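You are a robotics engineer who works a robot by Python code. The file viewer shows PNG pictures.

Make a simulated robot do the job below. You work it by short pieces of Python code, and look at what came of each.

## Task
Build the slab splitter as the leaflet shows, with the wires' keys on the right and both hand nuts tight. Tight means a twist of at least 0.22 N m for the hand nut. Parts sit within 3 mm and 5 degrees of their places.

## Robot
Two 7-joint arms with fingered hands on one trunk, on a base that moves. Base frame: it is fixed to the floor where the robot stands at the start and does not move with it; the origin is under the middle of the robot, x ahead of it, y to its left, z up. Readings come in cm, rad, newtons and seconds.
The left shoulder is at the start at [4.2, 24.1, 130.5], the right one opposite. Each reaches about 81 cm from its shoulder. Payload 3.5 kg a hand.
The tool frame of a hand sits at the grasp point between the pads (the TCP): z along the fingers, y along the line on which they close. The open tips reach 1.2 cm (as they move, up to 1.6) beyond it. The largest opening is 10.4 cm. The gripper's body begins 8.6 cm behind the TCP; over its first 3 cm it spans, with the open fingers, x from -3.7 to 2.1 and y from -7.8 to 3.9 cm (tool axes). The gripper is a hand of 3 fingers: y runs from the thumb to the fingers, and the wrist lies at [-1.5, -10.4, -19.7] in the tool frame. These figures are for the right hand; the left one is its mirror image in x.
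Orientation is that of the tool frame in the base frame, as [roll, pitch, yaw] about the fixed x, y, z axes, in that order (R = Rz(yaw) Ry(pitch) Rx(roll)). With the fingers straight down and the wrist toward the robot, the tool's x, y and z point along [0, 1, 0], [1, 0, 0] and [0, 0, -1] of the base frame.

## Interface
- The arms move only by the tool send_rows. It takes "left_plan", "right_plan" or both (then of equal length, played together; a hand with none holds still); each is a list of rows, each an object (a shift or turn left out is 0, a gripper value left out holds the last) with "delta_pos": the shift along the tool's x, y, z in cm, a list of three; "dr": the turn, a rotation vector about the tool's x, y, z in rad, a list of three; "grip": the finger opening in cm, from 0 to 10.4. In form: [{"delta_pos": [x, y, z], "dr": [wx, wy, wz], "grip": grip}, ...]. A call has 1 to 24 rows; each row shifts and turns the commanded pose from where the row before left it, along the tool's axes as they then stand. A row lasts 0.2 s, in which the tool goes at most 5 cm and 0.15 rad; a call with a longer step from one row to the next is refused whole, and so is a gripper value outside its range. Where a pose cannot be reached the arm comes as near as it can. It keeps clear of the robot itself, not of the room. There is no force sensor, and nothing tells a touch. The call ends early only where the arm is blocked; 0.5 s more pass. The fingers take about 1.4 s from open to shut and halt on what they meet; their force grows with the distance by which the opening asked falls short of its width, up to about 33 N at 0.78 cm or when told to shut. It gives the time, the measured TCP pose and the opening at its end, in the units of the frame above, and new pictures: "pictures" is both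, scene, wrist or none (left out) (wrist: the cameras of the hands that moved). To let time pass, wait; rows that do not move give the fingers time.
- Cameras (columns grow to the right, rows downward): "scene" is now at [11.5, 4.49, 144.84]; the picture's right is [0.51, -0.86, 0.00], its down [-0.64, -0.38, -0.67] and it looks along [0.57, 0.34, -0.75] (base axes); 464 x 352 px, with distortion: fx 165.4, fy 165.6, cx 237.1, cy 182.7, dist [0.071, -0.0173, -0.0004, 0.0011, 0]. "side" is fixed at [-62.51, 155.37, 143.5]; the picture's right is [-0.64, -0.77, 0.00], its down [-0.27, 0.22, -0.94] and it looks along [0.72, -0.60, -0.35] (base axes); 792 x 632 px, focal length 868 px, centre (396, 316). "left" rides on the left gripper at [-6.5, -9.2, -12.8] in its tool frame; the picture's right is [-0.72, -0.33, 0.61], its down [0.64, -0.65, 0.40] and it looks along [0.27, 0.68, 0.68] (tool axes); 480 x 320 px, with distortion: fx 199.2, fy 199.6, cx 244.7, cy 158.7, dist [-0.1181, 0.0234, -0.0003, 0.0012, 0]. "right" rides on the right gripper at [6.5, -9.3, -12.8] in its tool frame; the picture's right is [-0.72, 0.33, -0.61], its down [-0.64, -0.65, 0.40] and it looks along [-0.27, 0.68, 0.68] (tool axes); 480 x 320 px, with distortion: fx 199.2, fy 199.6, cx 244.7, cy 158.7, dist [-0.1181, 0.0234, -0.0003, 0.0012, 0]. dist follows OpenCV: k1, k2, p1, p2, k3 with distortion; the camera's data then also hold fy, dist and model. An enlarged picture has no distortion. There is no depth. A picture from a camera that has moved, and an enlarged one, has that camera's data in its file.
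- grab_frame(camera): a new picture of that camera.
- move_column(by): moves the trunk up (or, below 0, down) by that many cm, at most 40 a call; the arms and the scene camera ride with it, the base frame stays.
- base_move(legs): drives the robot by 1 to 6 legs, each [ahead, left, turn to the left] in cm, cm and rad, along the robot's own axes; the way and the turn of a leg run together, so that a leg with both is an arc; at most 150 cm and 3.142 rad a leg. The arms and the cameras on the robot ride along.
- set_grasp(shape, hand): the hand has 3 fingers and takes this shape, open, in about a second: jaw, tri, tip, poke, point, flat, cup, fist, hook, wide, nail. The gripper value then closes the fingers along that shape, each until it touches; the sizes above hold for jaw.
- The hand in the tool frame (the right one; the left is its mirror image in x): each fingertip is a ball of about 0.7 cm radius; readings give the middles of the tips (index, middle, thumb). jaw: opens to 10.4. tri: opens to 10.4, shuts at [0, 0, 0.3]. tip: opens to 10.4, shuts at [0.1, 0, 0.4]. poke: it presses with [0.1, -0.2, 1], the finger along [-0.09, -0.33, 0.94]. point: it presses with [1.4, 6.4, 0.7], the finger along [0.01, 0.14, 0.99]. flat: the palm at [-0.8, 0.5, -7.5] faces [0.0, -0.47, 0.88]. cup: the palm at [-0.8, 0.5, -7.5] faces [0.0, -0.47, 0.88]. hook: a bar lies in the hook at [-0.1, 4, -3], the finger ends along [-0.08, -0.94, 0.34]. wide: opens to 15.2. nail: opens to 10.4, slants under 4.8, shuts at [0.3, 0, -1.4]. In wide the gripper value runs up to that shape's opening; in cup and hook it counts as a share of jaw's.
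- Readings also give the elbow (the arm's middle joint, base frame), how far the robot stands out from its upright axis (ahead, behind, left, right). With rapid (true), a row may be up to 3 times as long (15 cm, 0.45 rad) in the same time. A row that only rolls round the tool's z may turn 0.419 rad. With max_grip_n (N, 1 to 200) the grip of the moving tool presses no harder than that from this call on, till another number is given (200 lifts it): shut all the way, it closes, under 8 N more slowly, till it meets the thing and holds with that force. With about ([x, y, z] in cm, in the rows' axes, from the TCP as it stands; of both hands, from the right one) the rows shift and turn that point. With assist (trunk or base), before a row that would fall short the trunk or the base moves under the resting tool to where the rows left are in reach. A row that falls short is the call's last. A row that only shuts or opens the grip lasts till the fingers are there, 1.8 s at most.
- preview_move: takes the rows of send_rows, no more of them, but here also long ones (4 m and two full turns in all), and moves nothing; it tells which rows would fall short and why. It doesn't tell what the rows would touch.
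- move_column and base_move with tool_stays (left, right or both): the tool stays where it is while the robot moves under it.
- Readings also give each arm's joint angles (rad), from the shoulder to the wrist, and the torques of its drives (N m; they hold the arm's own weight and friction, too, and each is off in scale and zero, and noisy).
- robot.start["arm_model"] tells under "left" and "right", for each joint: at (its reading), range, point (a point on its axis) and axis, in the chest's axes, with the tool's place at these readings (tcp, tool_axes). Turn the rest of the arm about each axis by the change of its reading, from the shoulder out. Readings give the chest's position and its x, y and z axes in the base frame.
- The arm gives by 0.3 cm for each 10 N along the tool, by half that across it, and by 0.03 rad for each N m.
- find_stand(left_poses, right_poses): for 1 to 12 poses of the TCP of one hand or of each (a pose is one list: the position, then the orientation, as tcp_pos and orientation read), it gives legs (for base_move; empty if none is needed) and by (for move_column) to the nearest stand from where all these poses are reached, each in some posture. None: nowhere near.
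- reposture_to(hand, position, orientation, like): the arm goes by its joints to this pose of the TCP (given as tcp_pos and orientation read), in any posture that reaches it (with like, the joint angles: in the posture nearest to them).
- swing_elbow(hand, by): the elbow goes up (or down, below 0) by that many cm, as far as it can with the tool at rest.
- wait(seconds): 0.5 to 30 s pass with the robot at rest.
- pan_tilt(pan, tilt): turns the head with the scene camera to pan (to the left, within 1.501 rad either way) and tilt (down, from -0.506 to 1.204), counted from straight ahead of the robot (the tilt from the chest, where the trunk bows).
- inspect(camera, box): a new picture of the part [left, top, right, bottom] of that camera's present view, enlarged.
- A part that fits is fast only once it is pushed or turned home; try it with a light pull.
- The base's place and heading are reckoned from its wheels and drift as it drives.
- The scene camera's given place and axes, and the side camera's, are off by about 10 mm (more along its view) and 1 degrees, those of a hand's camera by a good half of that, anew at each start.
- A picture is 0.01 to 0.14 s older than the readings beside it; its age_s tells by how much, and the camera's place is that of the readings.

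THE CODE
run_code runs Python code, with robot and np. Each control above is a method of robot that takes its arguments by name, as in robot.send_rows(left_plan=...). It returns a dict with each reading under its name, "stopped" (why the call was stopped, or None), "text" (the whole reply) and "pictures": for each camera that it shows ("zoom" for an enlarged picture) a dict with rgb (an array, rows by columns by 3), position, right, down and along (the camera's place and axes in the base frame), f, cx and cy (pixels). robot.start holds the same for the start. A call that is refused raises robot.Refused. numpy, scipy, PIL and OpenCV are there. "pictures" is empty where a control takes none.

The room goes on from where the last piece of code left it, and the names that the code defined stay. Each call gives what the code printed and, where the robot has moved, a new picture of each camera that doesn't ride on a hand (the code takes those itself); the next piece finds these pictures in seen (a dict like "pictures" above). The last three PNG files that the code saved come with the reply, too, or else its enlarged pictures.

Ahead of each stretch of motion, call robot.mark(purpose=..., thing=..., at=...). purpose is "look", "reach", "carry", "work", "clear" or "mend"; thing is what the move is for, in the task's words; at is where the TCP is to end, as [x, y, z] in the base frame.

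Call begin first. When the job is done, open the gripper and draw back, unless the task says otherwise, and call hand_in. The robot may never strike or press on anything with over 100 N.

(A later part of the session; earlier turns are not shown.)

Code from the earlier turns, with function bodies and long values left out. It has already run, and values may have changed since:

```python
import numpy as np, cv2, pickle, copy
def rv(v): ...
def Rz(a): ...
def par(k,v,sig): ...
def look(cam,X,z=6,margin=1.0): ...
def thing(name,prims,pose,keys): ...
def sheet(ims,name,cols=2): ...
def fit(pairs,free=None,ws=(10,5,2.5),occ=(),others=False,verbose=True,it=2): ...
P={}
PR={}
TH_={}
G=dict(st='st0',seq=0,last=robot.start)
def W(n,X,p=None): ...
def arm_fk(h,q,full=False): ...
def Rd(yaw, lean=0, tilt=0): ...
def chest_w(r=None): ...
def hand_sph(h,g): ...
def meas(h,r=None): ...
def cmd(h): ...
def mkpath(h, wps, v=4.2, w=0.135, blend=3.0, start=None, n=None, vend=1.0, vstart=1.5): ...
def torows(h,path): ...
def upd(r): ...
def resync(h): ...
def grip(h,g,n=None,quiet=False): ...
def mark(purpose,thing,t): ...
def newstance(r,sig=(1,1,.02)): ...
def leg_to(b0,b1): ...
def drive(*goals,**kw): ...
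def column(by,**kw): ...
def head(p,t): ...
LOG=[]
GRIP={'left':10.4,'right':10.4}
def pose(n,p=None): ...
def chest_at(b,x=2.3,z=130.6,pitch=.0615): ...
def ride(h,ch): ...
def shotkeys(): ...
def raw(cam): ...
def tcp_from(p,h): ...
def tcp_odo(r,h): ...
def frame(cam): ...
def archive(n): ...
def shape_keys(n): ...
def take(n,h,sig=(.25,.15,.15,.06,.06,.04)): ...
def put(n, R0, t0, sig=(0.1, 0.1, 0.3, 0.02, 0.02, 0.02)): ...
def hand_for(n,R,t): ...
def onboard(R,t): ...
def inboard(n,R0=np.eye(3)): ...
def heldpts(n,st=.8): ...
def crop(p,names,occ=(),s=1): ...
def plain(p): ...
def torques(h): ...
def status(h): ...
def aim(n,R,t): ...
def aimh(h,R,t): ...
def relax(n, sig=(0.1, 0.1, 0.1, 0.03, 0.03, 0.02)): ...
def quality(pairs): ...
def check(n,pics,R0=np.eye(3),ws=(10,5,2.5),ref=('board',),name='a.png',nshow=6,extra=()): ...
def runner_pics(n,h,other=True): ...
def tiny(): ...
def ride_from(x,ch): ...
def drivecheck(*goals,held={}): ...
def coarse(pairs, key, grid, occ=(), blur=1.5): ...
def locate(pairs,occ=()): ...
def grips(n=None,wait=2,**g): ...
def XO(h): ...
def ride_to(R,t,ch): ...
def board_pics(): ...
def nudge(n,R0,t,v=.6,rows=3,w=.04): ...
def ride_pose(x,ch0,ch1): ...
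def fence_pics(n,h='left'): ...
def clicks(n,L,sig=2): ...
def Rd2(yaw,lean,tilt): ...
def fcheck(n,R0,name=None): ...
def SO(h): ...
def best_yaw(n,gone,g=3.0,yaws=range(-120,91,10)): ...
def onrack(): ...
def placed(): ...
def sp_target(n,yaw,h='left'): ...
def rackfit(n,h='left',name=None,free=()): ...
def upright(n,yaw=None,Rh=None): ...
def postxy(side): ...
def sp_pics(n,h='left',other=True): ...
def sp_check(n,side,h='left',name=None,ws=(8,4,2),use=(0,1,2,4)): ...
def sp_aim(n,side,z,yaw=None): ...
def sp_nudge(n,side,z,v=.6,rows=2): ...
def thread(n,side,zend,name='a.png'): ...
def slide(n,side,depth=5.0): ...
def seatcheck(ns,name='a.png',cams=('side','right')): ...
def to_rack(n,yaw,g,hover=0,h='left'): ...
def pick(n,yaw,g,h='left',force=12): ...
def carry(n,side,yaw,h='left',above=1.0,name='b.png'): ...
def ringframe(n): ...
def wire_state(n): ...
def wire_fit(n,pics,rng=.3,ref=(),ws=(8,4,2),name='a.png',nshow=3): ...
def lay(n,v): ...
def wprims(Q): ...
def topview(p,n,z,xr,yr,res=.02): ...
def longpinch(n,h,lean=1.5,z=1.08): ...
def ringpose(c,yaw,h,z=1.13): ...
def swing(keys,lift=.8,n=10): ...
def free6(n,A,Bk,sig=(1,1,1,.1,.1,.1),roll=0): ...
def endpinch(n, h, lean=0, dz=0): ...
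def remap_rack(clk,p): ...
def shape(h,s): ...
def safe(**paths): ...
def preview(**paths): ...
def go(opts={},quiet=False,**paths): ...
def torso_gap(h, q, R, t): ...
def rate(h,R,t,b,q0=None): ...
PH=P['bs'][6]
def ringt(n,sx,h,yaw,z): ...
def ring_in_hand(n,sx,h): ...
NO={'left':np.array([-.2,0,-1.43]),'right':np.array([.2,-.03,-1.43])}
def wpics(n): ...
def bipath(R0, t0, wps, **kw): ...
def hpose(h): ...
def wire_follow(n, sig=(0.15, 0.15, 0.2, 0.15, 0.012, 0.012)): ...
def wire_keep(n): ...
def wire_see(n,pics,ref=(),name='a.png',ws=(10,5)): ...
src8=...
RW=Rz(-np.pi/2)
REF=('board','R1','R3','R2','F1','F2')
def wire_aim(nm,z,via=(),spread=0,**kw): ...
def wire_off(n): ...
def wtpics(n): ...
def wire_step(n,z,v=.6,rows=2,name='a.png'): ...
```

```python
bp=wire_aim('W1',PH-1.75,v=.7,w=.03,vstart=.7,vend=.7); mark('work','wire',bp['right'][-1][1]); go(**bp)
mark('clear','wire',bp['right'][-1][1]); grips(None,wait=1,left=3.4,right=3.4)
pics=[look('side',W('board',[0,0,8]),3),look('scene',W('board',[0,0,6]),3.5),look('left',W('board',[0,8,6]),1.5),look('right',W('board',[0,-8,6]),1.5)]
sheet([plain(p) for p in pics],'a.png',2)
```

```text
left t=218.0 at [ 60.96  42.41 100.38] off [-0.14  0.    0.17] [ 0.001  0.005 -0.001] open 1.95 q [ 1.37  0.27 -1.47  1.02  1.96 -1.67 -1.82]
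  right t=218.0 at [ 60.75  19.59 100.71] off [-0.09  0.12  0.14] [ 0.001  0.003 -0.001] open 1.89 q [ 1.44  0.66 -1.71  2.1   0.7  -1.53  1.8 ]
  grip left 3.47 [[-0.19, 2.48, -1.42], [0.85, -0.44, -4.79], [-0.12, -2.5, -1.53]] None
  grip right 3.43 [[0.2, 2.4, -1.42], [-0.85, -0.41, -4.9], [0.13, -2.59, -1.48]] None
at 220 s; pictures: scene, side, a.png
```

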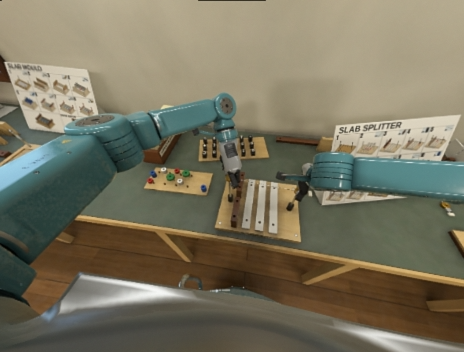

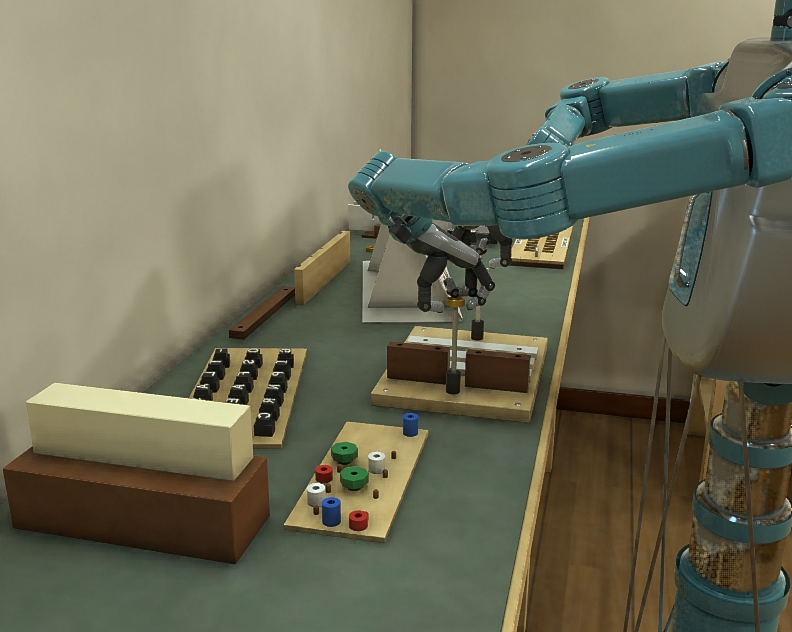

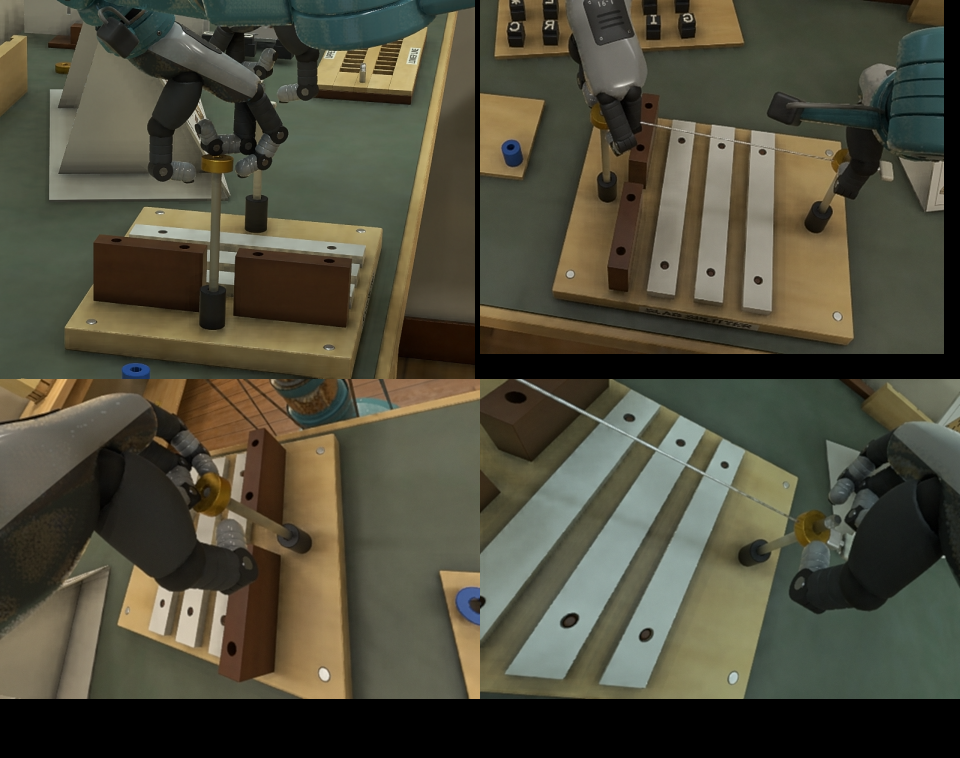

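```python
A=W('board',[0,11.5,PH-1.4]); K=W('board',[0,-11.5,PH-3.4])
pics=[look('left',A,3),look('right',K,3),look('side',A),look('side',K),look('scene',A,6),look('scene',K,6),look('left',np.r_[A[:2],93],1.6),look('right',np.r_[K[:2],93],1.6)]
def onposts(n,zl,zr,sig=1.0):
    pr=TH_[n]['prims']; sk=shape_keys(n); archive(n); k='%s_o%d'%(n,len(TH_)); par(k,[zl,zr,0,0,0,0],[sig,sig,.03,.03,.03,.03])
    def local(Q):
        v=Q[k]; A=np.array([v[2],11.5+v[4],v[0]]); K=np.array([v[3],-11.5+v[4],v[1]]); x=(K-A)/np.linalg.norm(K-A); y=np.cross([0,0,1.],x); y/=np.linalg.norm(y); return np.c_[x,y,np.cross(x,y)]@rv([v[5],0,0]),(A+K)/2
    def ps(Q,p): Rb,tb=TH_['board']['pose'](Q,p); a,b=local(Q); return Rb@a,Rb@b+tb
    thing(n,pr,ps,[k]+sk+['tab','board','bs']); TH_[n].update(k=k,local=local)
def onposts_fit(n,pics,rng=1.5,name='a.png'):
    occ=['board']+placed(); k=TH_[n]['k']; pr=[(m,p) for m in REF for p in pics if p['cam']!='side']; own=[(n,p) for p in pics]
    fit(pr,shotkeys()[1:],ws=(8,4,2),occ=occ,verbose=False)
    for r in(rng,rng/2,rng/6): coarse(own,k,{0:(r,21),1:(r,21)},occ,blur=1.2)
    fit(own,[k],ws=(4,2),occ=occ,verbose=False); quality(own); print('  ',n,'left z %.2f right z %.2f'%tuple(P[k][:2]),P[k][2:].round(3))
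    if name: sheet([crop(p,[n],occ) for p in pics[:6]],name,3)
onposts('W1',PH-1.4,PH-3.4); onposts_fit('W1',pics); print(PH)
sheet([pics[2]['rgb'],cv2.resize(pics[0]['rgb'],None,fx=1.6,fy=1.6)],'b.png',2)
```

```text
fit W1/le 66:0.70 W1/ri 61:0.45 W1/si 84:0.33 W1/si 90:0.41 W1/sc 44:0.43 W1/sc 44:0.27 W1/le 65:0.54 W1/ri 73:0.30
   W1 left z 13.83 right z 11.41 [0.003 0.007 0.019 0.008]
14.735005302250642
at 220 s; pictures: a.png, b.png
```

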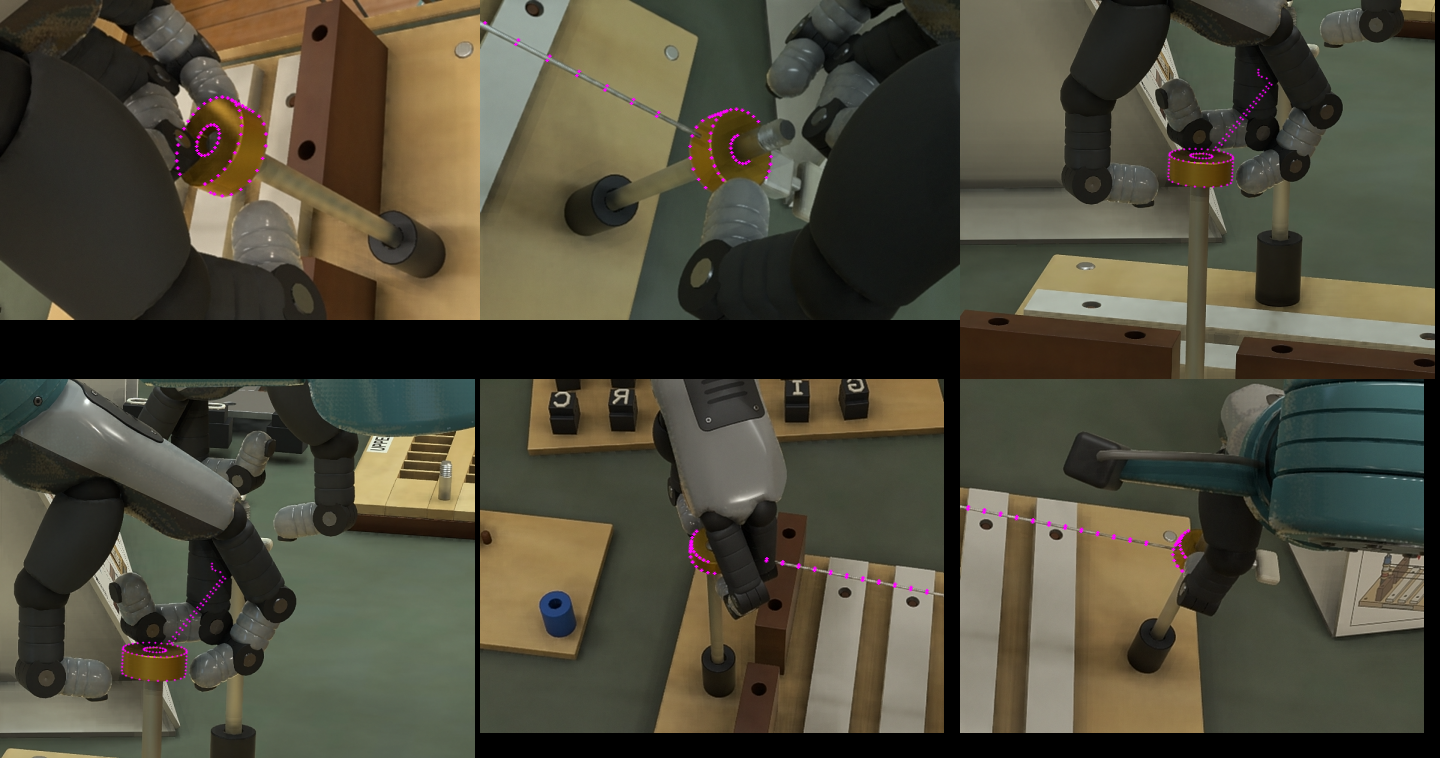

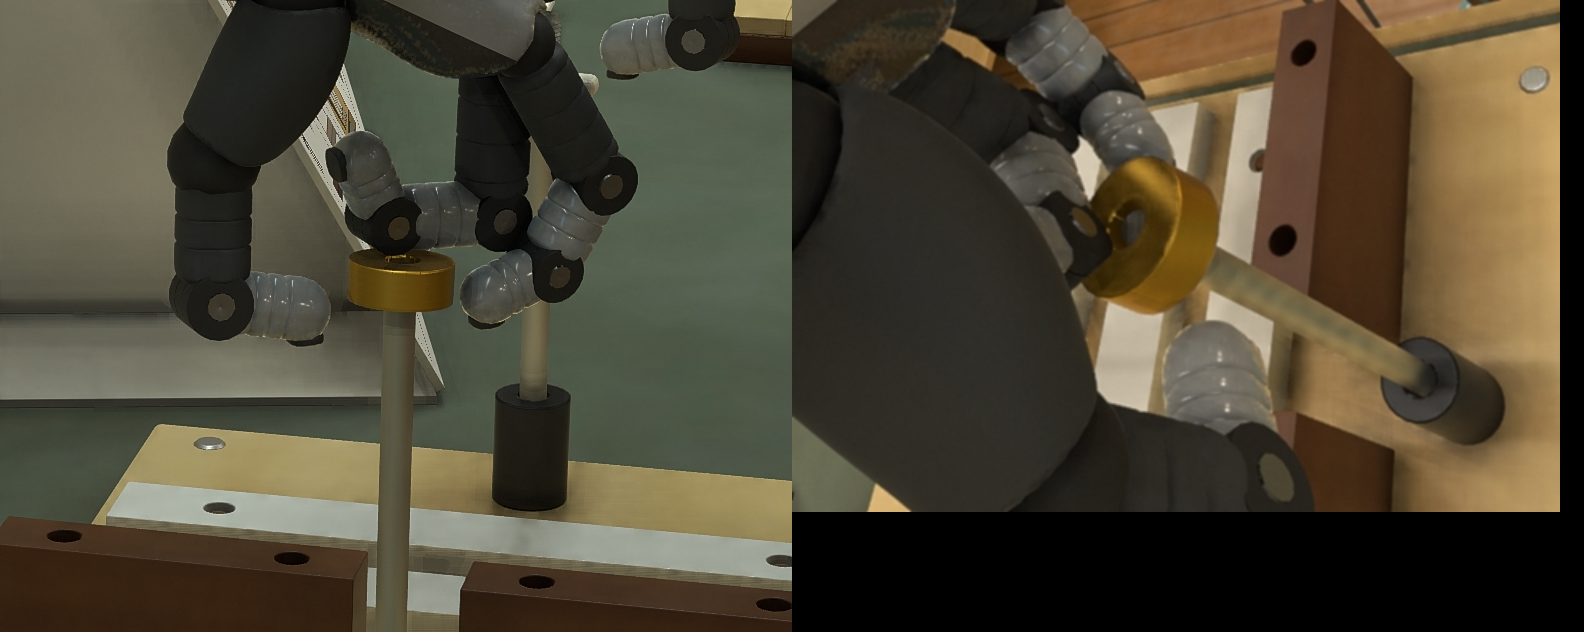

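```python
for l in LOG[-5:]: print(l['time_s'],l['left_opening'],l['left_fingertips'],l['left_joint torques'],'\n    ',l['right_opening'],l['right_fingertips'],l['right_joint torques'])
p=look('right',W('board',[0,-11.5,PH-.8]),6); p2=look('side',W('board',[0,11.5,PH-.8]),6)
ims=[cv2.resize(p['rgb'],None,fx=2,fy=2,interpolation=cv2.INTER_CUBIC),cv2.resize(p2['rgb'][216:416,296:496],None,fx=3.2,fy=3.2,interpolation=cv2.INTER_CUBIC)]
sheet(ims,'a.png',2)
print(TH_['board']['prims'](P))
```

```text
215.3 1.95 [[-0.29, 1.7, -1.32], [0.86, -0.32, -5.68], [-0.27, -1.78, -1.56]] [14.19, -0.13, 4.5, 0.63, 0.51, -0.15, -0.03] 
     1.97 [[0.33, 1.63, -1.45], [-0.93, -0.32, -5.68], [0.31, -1.97, -1.52]] [13.75, 0.74, 5.39, 0.68, -0.79, 0.03, -0.09]
216.1 1.95 [[-0.29, 1.7, -1.32], [0.86, -0.32, -5.68], [-0.27, -1.78, -1.56]] [14.62, -0.61, 4.33, 1.21, 0.58, 0.0, 0.02] 
     1.97 [[0.33, 1.63, -1.45], [-0.93, -0.32, -5.68], [0.31, -1.97, -1.52]] [13.28, 0.05, 4.96, 0.6, -0.87, 0.24, -0.09]
217.1 1.95 [[-0.29, 1.7, -1.32], [0.86, -0.32, -5.68], [-0.27, -1.78, -1.56]] [14.3, -0.89, 4.0, 0.59, 0.42, -0.07, -0.03] 
     1.97 [[0.33, 1.63, -1.45], [-0.93, -0.32, -5.68], [0.18, -1.9, -1.51]] [14.14, 0.11, 5.43, 0.55, -0.76, -0.03, -0.04]
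218.0 1.95 [[-0.28, 1.63, -1.37], [0.86, -0.32, -5.68], [-0.27, -1.78, -1.56]] [14.14, 0.17, 3.65, 0.88, 0.37, -0.21, 0.06] 
     1.89 [[0.23, 1.67, -1.26], [-0.93, -0.32, -5.68], [0.37, -1.73, -1.55]] [12.77, 0.35, 4.43, 1.29, -0.57, 0.12, -0.11]
219.7 3.47 [[-0.19, 2.48, -1.42], [0.85, -0.44, -4.79], [-0.12, -2.5, -1.53]] [12.03, -0.5, 2.54, 1.17, 0.24, -0.1, -0.02] 
     3.43 [[0.2, 2.4, -1.42], [-0.85, -0.41, -4.9], [0.13, -2.59, -1.48]] [13.27, 0.37, 4.77, 0.92, -0.76, -0.06, -0.01]
[('box', np.float64(-11.944956555875434), np.float64(11.944956555875434), np.float64(-14.97148164327644), np.float64(14.97148164327644), np.float64(-2.179663389519939), 0, 'tbB'), ('cyl', 0, np.float64(11.5), 0, np.float64(13.535005302250642), np.float64(0.3946666548709927), 'bsL'), ('cyl', 0, np.float64(11.5), np.float64(13.535005302250642), np.float64(14.735005302250642), np.float64(0.2367999929225956), 'k'), ('cyl', 0, np.float64(-11.5), 0, np.float64(13.535005302250642), np.float64(0.3946666548709927), 'bsL'), ('cyl', 0, np.float64(-11.5), np.float64(13.535005302250642), np.float64(14.735005302250642), np.float64(0.2367999929225956), 'k'), ('cyl', np.float64(8.0), np.float64(4.0), 0, np.float64(0.8340577228106327), np.float64(0.3870060404089894), 'bs'), ('cyl', np.float64(8.0), np.float64(4.0), np.float64(0.8340577228106327), np.float64(1.0340577228106327), np.float64(0.21285332222494419), 'k'), ('cyl', np.float64(-8.0), np.float64(4.0), 0, np.float64(0.8340577228106327), np.float64(0.3870060404089894), 'bs'), ('cyl', np.float64(-8.0), np.float64(4.0), np.float64(0.8340577228106327), np.float64(1.0340577228106327), np.float64(0.21285332222494419), 'k'), ('cyl', np.float64(8.0), np.float64(-0.7), 0, np.float64(0.8340577228106327), np.float64(0.3870060404089894), 'bs'), ('cyl', np.float64(8.0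), np.float64(-0.7), np.float64(0.8340577228106327), np.float64(1.0340577228106327), np.float64(0.21285332222494419), 'k'), ('cyl', np.float64(-8.0), np.float64(-0.7), 0, np.float64(0.8340577228106327), np.float64(0.3870060404089894), 'bs'), ('cyl', np.float64(-8.0), np.float64(-0.7), np.float64(0.8340577228106327), np.float64(1.0340577228106327), np.float64(0.21285332222494419), 'k'), ('cyl', np.float64(8.0), np.float64(-5.4), 0, np.float64(0.8340577228106327), np.float64(0.3870060404089894), 'bs'), ('cyl', np.float64(8.0), np.float64(-5.4), np.float64(0.8340577228106327), np.float64(1.0340577228106327), np.float64(0.21285332222494419), 'k'), ('cyl', np.float64(-8.0), np.float64(-5.4), 0, np.float64(0.8340577228106327), np.float64(0.3870060404089894), 'bs'), ('cyl', np.float64(-8.0), np.float64(-5.4), np.float64(0.8340577228106327), np.float64(1.0340577228106327), np.float64(0.21285332222494419), 'k'), ('cyl', np.float64(9.2), np.float64(8.3), 0, np.float64(2.3338975328965725), np.float64(0.3870060404089894), 'bs'), ('cyl', np.float64(9.2), np.float64(8.3), np.float64(2.3338975328965725), np.float64(2.5338975328965727), np.float64(0.21285332222494419), 'k'), ('cyl', np.float64(3.2), np.float64(8.3), 0, np.float64(2.3338975328965725), np.float64(0.3870060404089894), 'bs'), ('cyl', np.float64(3.2), np.float64(8.3), np.float64(2.3338975328965725), np.float64(2.5338975328965727), np.float64(0.21285332222494419), 'k'), ('cyl', np.float64(-3.2), np.float64(8.3), 0, np.float64(2.3338975328965725), np.float64(0.3870060404089894), 'bs'), ('cyl', np.float64(-3.2), np.float64(8.3), np.float64(2.3338975328965725), np.float64(2.5338975328965727), np.float64(0.21285332222494419), 'k'), ('cyl', np.float64(-9.2), np.float64(8.3), 0, np.float64(2.3338975328965725), np.float64(0.3870060404089894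), 'bs'), ('cyl', np.float64(-9.2), np.float64(8.3), np.float64(2.3338975328965725), np.float64(2.5338975328965727), np.float64(0.21285332222494419), 'k')]
at 220 s; pictures: a.png
```

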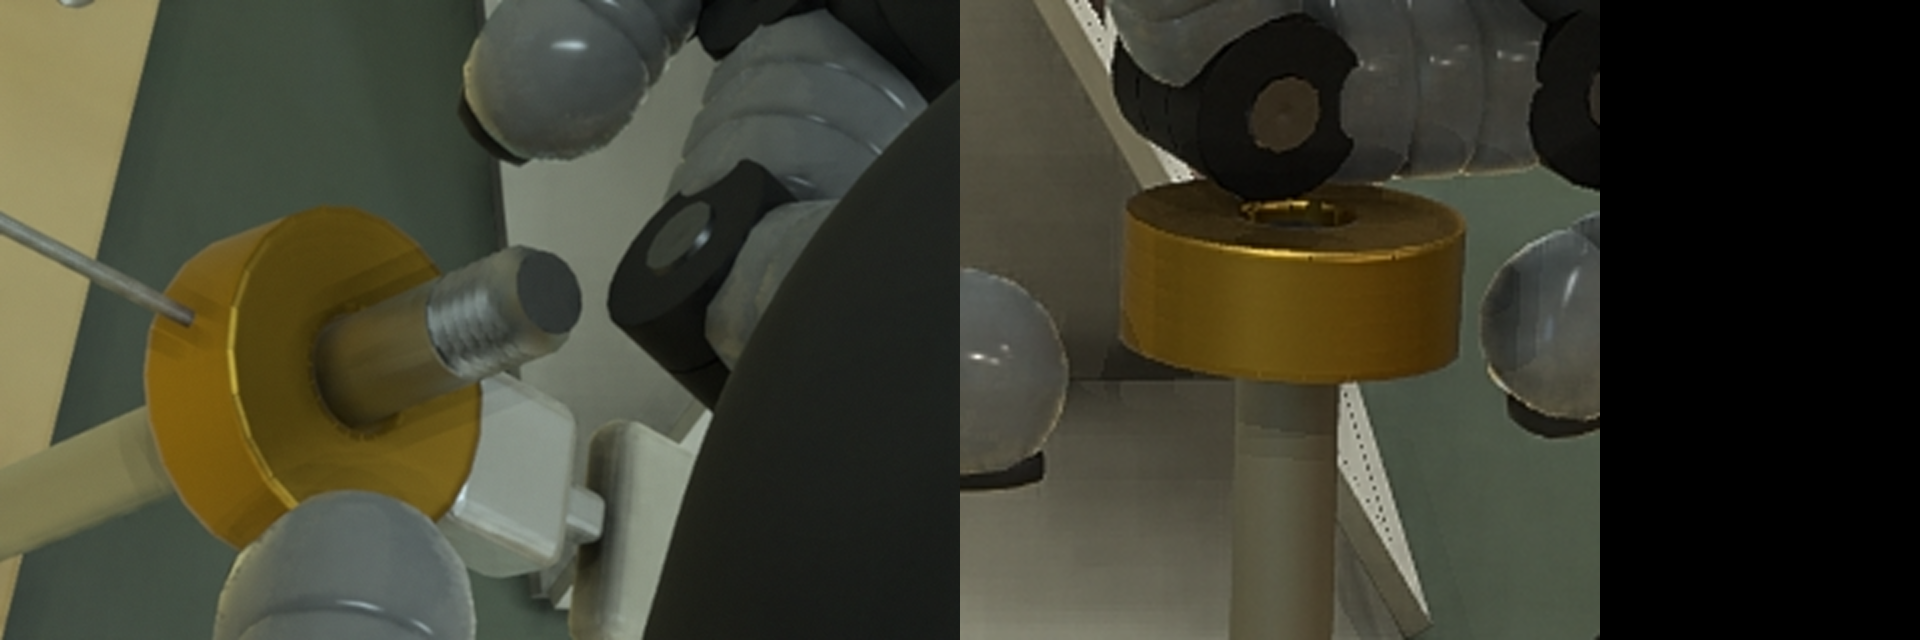

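```python
def handto(h,X,off=None):
    R=hpose(h)[0]; y=R[:,1]; Rn=Rd(np.degrees(np.arctan2(y[1],y[0]))); return aimh(h,Rn,np.array(X)-Rn@(NO[h] if off is None else off))
Rl,tl=handto('left',W('board',[0,11.5,13.83+.5])); Rr,tr=handto('right',W('board',[0,-11.5,11.41+.45]),np.array([.3,-.05,-1.43]))
pl=mkpath('left',[(Rl,tl)],v=.7,n=3,vstart=.8); pr=mkpath('right',[(Rr,tr)],v=.7,n=3,vstart=.8)
mark('mend','wire',tr); go(left=pl,right=pr)
pics=wtpics('W1'); onposts('W1',13.83,11.41); PR[TH_['W1']['k']][1][2:5]=.1; onposts_fit('W1',pics,.5)
ring_in_hand('W1',-1,'left'); ring_in_hand('W1',1,'right'); print(torques('left'),torques('right'))
```

```text
left t=221.0 at [ 60.78  42.39 100.72] off [-0.24  0.15 -0.03] [-0.002  0.002  0.001] open 3.47 q [ 1.37  0.31 -1.45  1.09  1.96 -1.64 -1.8 ]
  right t=221.0 at [60.8  19.14 98.42] off [-0.1   0.06 -0.02] [ 0.004  0.004 -0.002] open 3.43 q [ 1.4   0.65 -1.77  2.08  0.62 -1.51  1.84]
  fit W1/le 59:0.46 W1/ri 73:0.57 W1/si 95:0.34 W1/si 95:0.30 W1/sc 42:0.46 W1/sc 39:0.43 W1/le 60:0.33 W1/ri 82:0.37
   W1 left z 13.83 right z 11.39 [0.    0.004 0.003 0.006]
   left ring [-0.02  0.03 -1.63] tips mid [-0.16 -0.01 -1.48] open 3.47 TCPw [ 60.94  42.39 100.87] cmd [ 61.02  42.24 100.76]
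   right ring [ 0.35 -0.03 -1.58] tips mid [ 0.16 -0.09 -1.45] open 3.43 TCPw [60.84 19.17 98.49] cmd [60.91 19.09 98.44]
[14.07 -0.97  4.12  0.73  0.5  -0.19 -0.01] [13.61  0.58  4.75  0.5  -0.74 -0.03 -0.12]
at 221 s; pictures: scene, side, a.png
```

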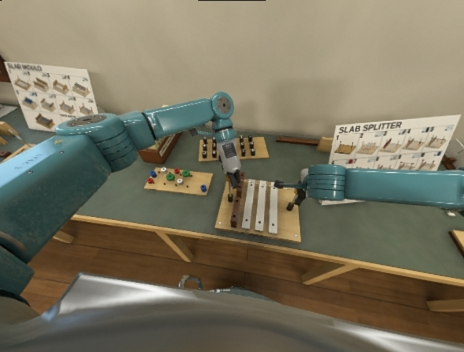

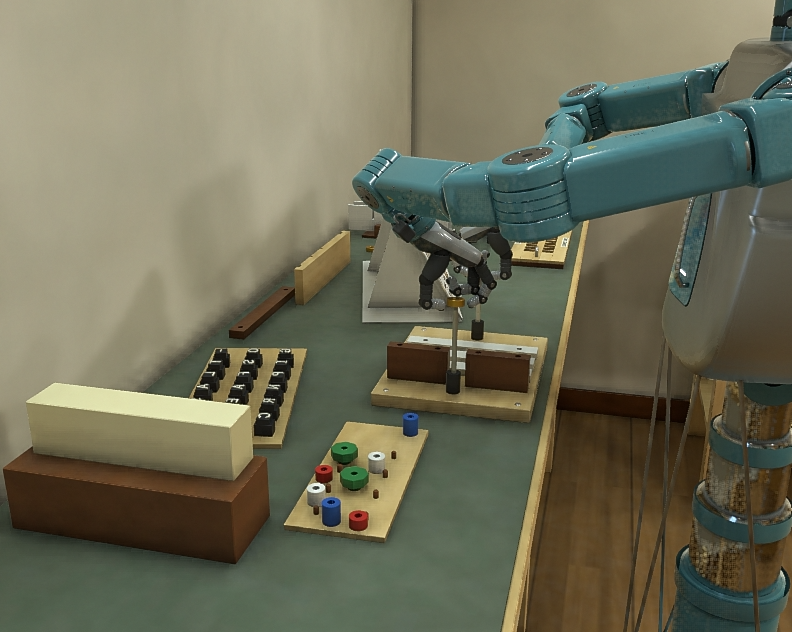

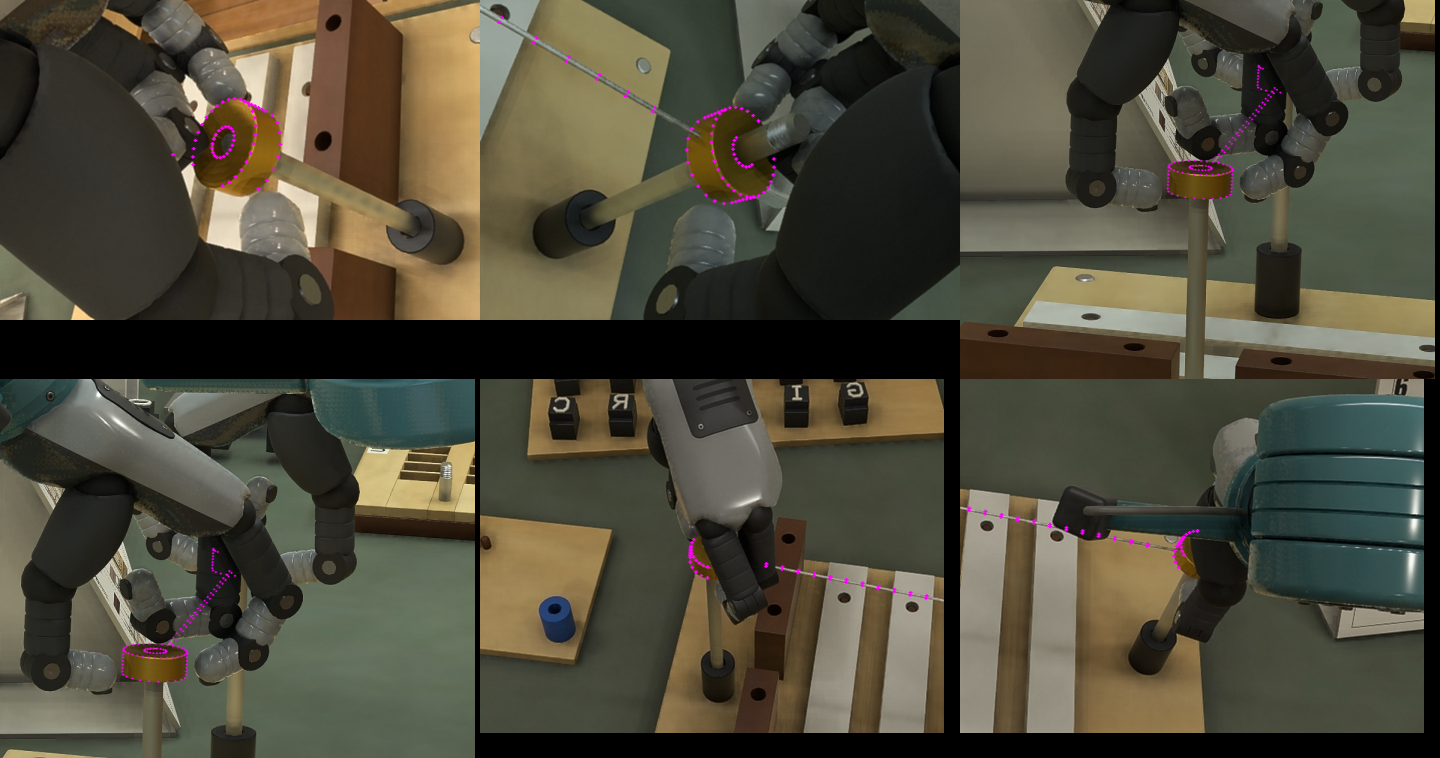

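```python
pl=mkpath('left',[(None,cmd('left')[1]+[-.03,.08,.1])],n=1); pr=mkpath('right',[(None,cmd('right')[1]+[.03,.1,.05])],n=1)
go(left=[(pl[-1][0],pl[-1][1],0)],right=[(pr[-1][0],pr[-1][1],0)],quiet=True); grips(5,wait=1,left=0,right=0)
pr=mkpath('right',[(None,cmd('right')[1]+[0,-.03,1.95])],v=.6,vstart=.6,vend=.6); go(right=pr)
onposts('W1',13.8,13.3); PR[TH_['W1']['k']][1][2:5]=.1; pics=wtpics('W1'); onposts_fit('W1',pics,.8)
ring_in_hand('W1',-1,'left'); ring_in_hand('W1',1,'right'); print(torques('left'),torques('right'))
```

```text
grip left 1.96 [[-0.3, 1.76, -1.35], [0.83, -0.31, -5.3], [-0.19, -1.83, -1.52]] None
  grip right 1.9 [[0.33, 1.6, -1.4], [-0.92, -0.36, -5.39], [0.32, -1.9, -1.55]] None
  right t=223.9 at [ 60.86  19.18 100.61] off [-0.08  0.02  0.18] [-0.004  0.001 -0.003] open 1.39 q [ 1.44  0.65 -1.74  2.1   0.66 -1.55  1.82]
  fit W1/le 52:0.44 W1/ri 19:0.65 W1/si 74:0.60 W1/si 72:0.54 W1/sc 37:0.66 W1/sc 27:0.83 W1/le 52:0.33 W1/ri 36:0.82
   W1 left z 13.80 right z 12.01 [ 0.013 -0.003 -0.019  0.01 ]
   left ring [ 0.04  0.03 -1.58] tips mid [-0.24 -0.04 -1.44] open 1.98 TCPw [ 60.91  42.45 100.9 ] cmd [ 60.99  42.32 100.86]
   right ring [ 0.22 -0.09 -0.11] tips mid [ 0.34 -0.17 -1.53] open 1.39 TCPw [ 60.93  19.23 100.57] cmd [ 60.94  19.16 100.44]
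[14.26 -0.67  4.21  0.95  0.57 -0.23  0.01] [13.84  0.55  5.15  1.12 -0.65 -0.12 -0.06]
at 224 s; pictures: scene, side, a.png
```

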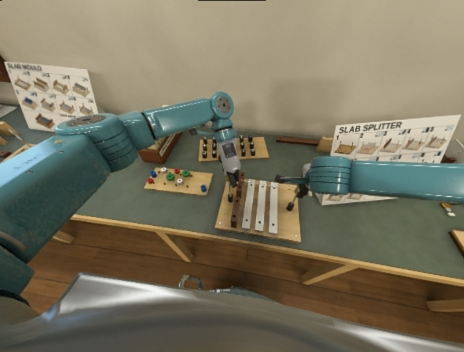

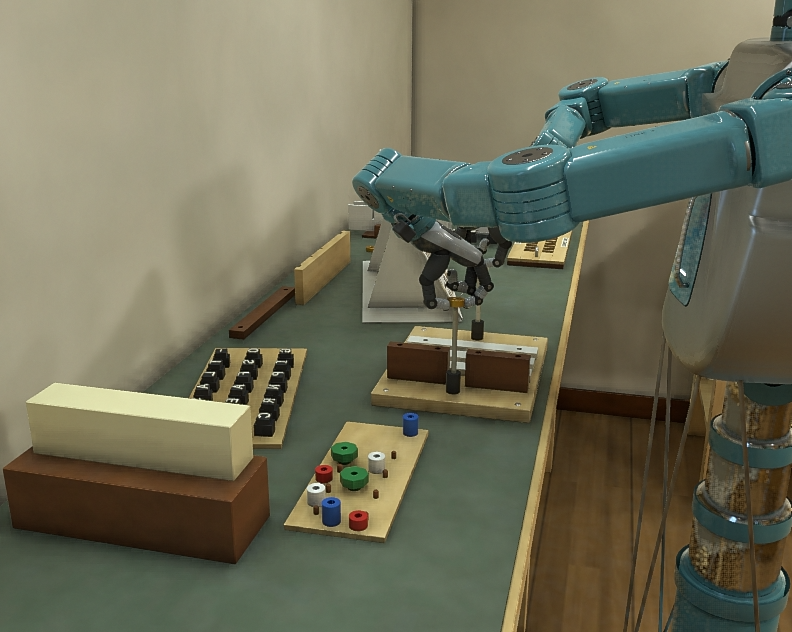

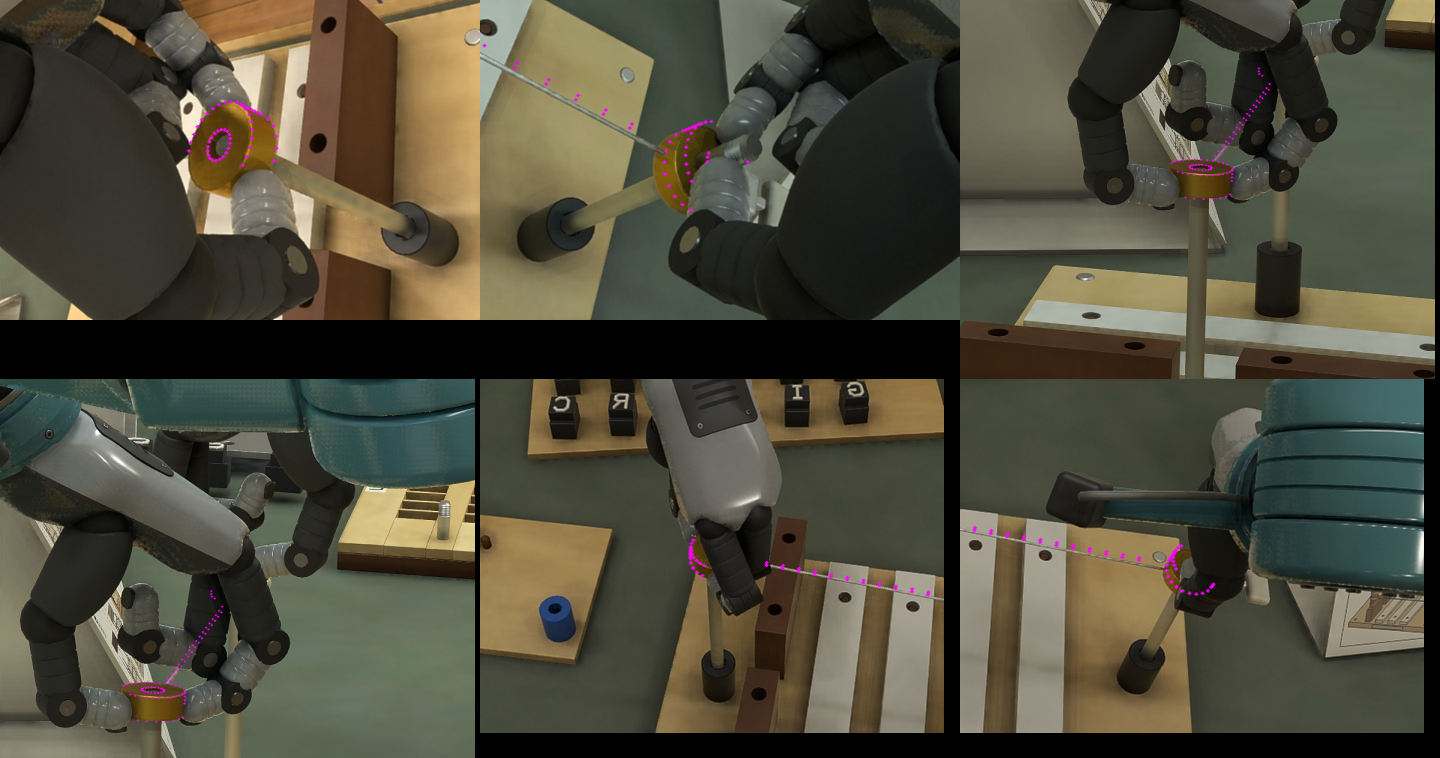

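```python
Rl,tl=handto('left',W('board',[0,11.5,14.82+.95]),np.array([-.28,0,-1.43]))
t0=cmd('left')[1]; Rr,tr=cmd('right')
pl=[(Rl,t0,3.0),(Rl,t0+(tl-t0)*.5,3.0),(Rl,tl,3.0),(Rl,tl,1.0),(Rl,tl,1.0)]; pr=[(Rr,tr,3.6)]*5
mark('mend','wire',tl); go(left=pl,right=pr)
def wrench(h,tq0,r=None):
    r=r or G['last']; q=r[h+'_joint angles']; Rt,tt,p,a=arm_fk(h,q,True); J=np.cross(a,tt-p)/100; d=np.array(r[h+'_joint torques'])-tq0
    F=np.linalg.lstsq(J,d,rcond=None)[0]; return -(chest_w()[0]@F)
tq0=torques('left'); print(tq0,G['last']['left_fingertips'])
onposts('W1',13.8,11.4); pics=wtpics('W1'); onposts_fit('W1',pics,.8); ring_in_hand('W1',-1,'left')
```

```text
left t=226.9 at [ 60.92  42.23 102.4 ] off [-0.22  0.1  -0.08] [-0.     0.     0.001] open 1.07 q [ 1.39  0.31 -1.43  1.11  1.97 -1.66 -1.77]
  right t=226.9 at [ 60.85  19.17 100.59] off [-0.08  0.02  0.16] [-0.005  0.001 -0.003] open 3.67 q [ 1.44  0.65 -1.74  2.11  0.66 -1.56  1.82]
[14.23 -0.43  4.27  1.09  0.51 -0.14  0.01] [[-0.28, 1.19, -1.44], [0.87, -0.42, -4.83], [-0.18, -1.3, -1.51]]
  fit W1/le 38:0.38 W1/ri 62:0.51 W1/si 74:0.37 W1/si 73:0.40 W1/sc 49:0.62 W1/sc 46:0.37 W1/le 37:0.25 W1/ri 72:0.43
   W1 left z 13.81 right z 11.40 [ 0.007  0.026 -0.002  0.009]
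   left ring [-0.1   0.1   0.08] tips mid [-0.23 -0.06 -1.48] open 1.07 TCPw [ 61.04  42.35 102.56] cmd [ 61.13  42.13 102.48]
at 227 s; pictures: scene, side, a.png
```

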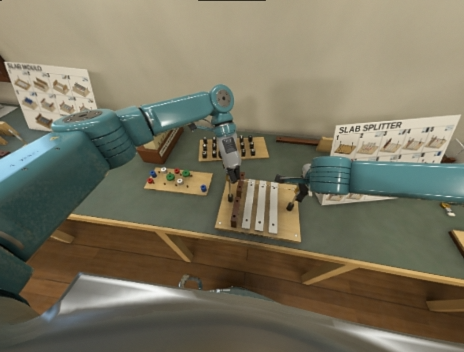

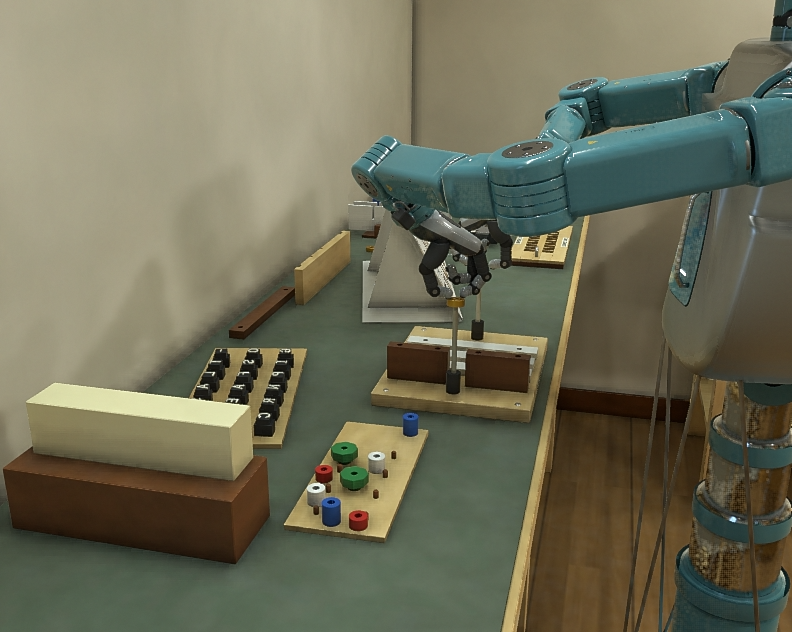

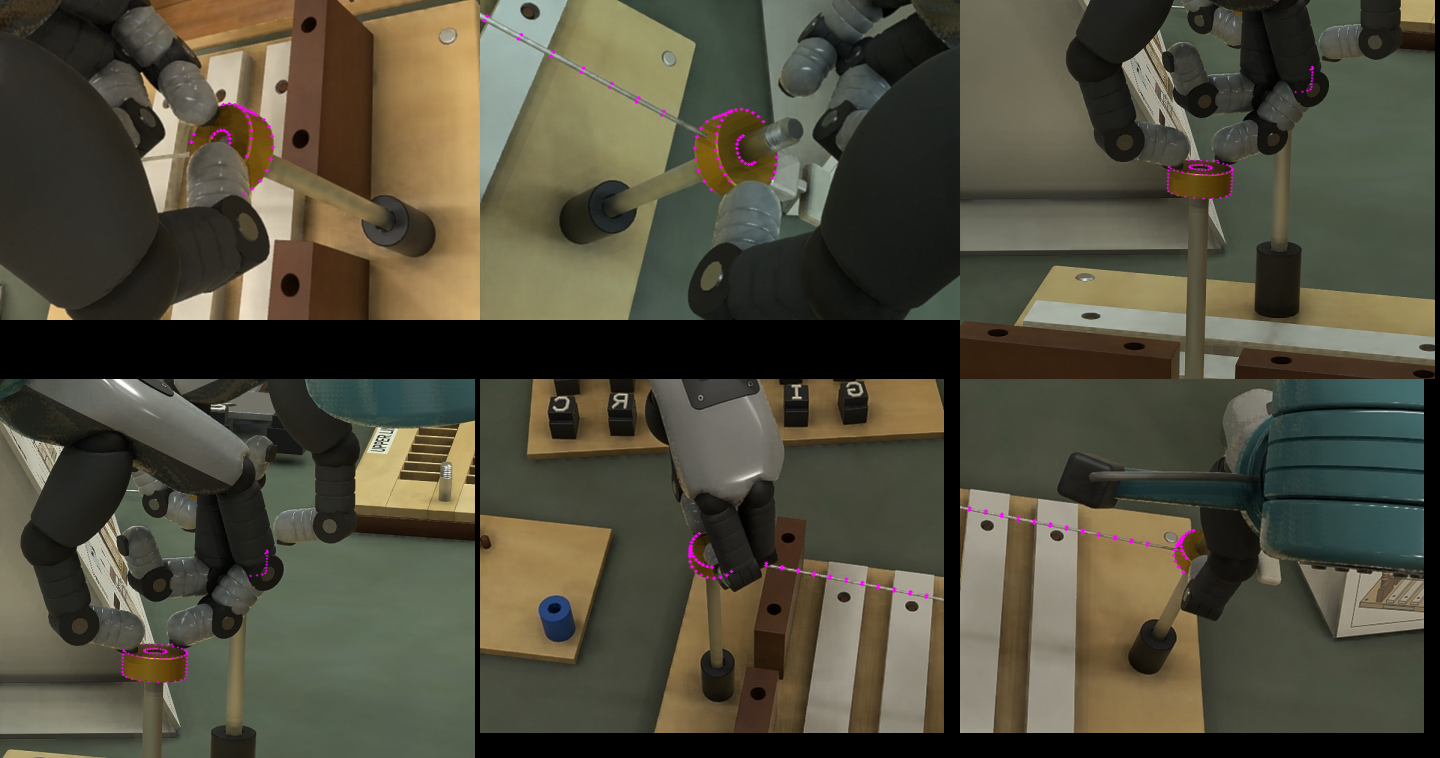

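```python
def press(h,d,tq0,n='W1',rows=2,name=None):
    R,t=cmd(h); go(quiet=True,**{h:mkpath(h,[(R,t+np.array(d))],v=.5,n=rows,vstart=1)})
    print('force on hand',wrench(h,tq0).round(1),'off',(meas(h)[1]-cmd(h)[1]).round(2),G['last'][h+'_fingertips'])
R=cmd('left')[0]
press('left',R@[.1,.12,.6],tq0)
onposts('W1',13.6,11.2); pics=wtpics('W1'); onposts_fit('W1',pics,.8)
```

```text
force on hand [1.2 1.5 6.4] off [-0.23  0.09  0.35] [[-0.28, 1.19, -1.44], [0.93, -0.42, -4.77], [-0.18, -1.36, -1.56]]
  fit W1/le 40:0.41 W1/ri 62:0.57 W1/si 59:0.49 W1/si 60:0.40 W1/sc 51:0.59 W1/sc 46:0.27 W1/le 39:0.52 W1/ri 72:0.32
   W1 left z 13.80 right z 11.46 [-0.006  0.025  0.001 -0.005]
at 228 s; pictures: scene, side, a.png
```

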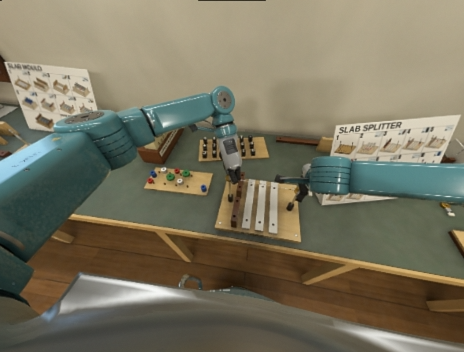

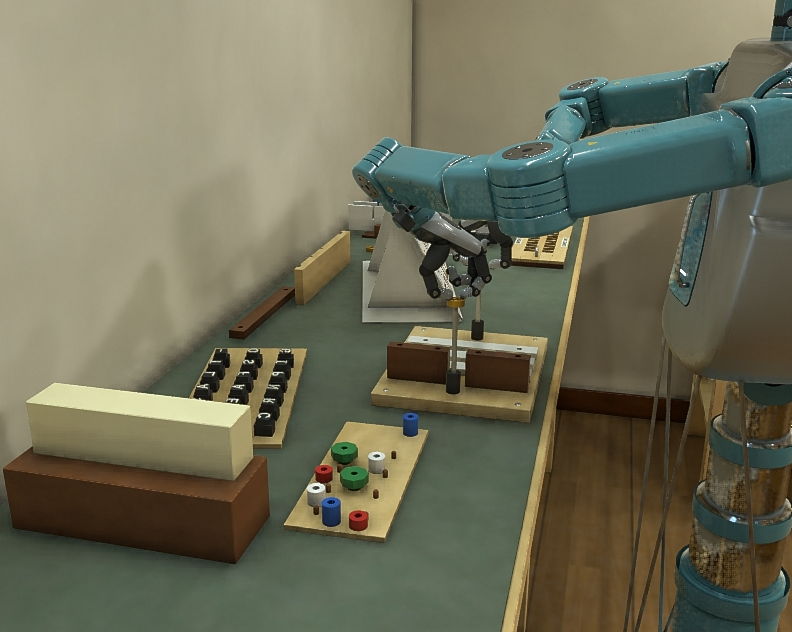

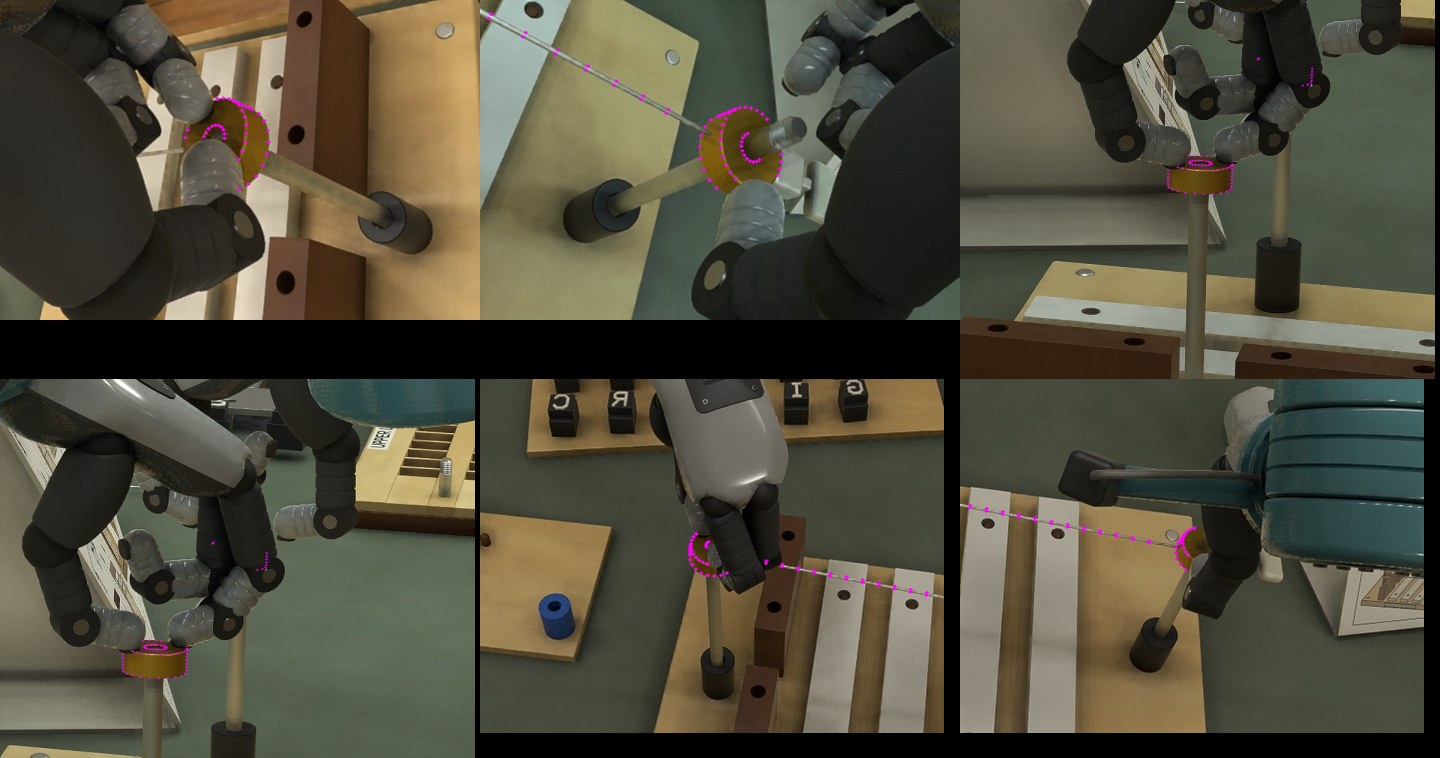

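```python
press('left',[0,0,-.45],tq0)
onposts('W1',13.6,11.2); PR[TH_['W1']['k']][1][2:5]=.1; pics=wtpics('W1'); onposts_fit('W1',pics,.8)
```

```text
force on hand [ 0.2  3.  14.8] off [-0.23  0.06  0.78] [[-0.28, 1.19, -1.44], [0.93, -0.42, -4.77], [-0.3, -1.32, -1.64]]
  fit W1/le 37:0.40 W1/ri 62:0.48 W1/si 60:0.39 W1/si 60:0.36 W1/sc 53:0.54 W1/sc 46:0.23 W1/le 36:0.28 W1/ri 72:0.31
   W1 left z 13.80 right z 11.45 [-0.009  0.036 -0.004 -0.006]
at 229 s; pictures: scene, side, a.png
```

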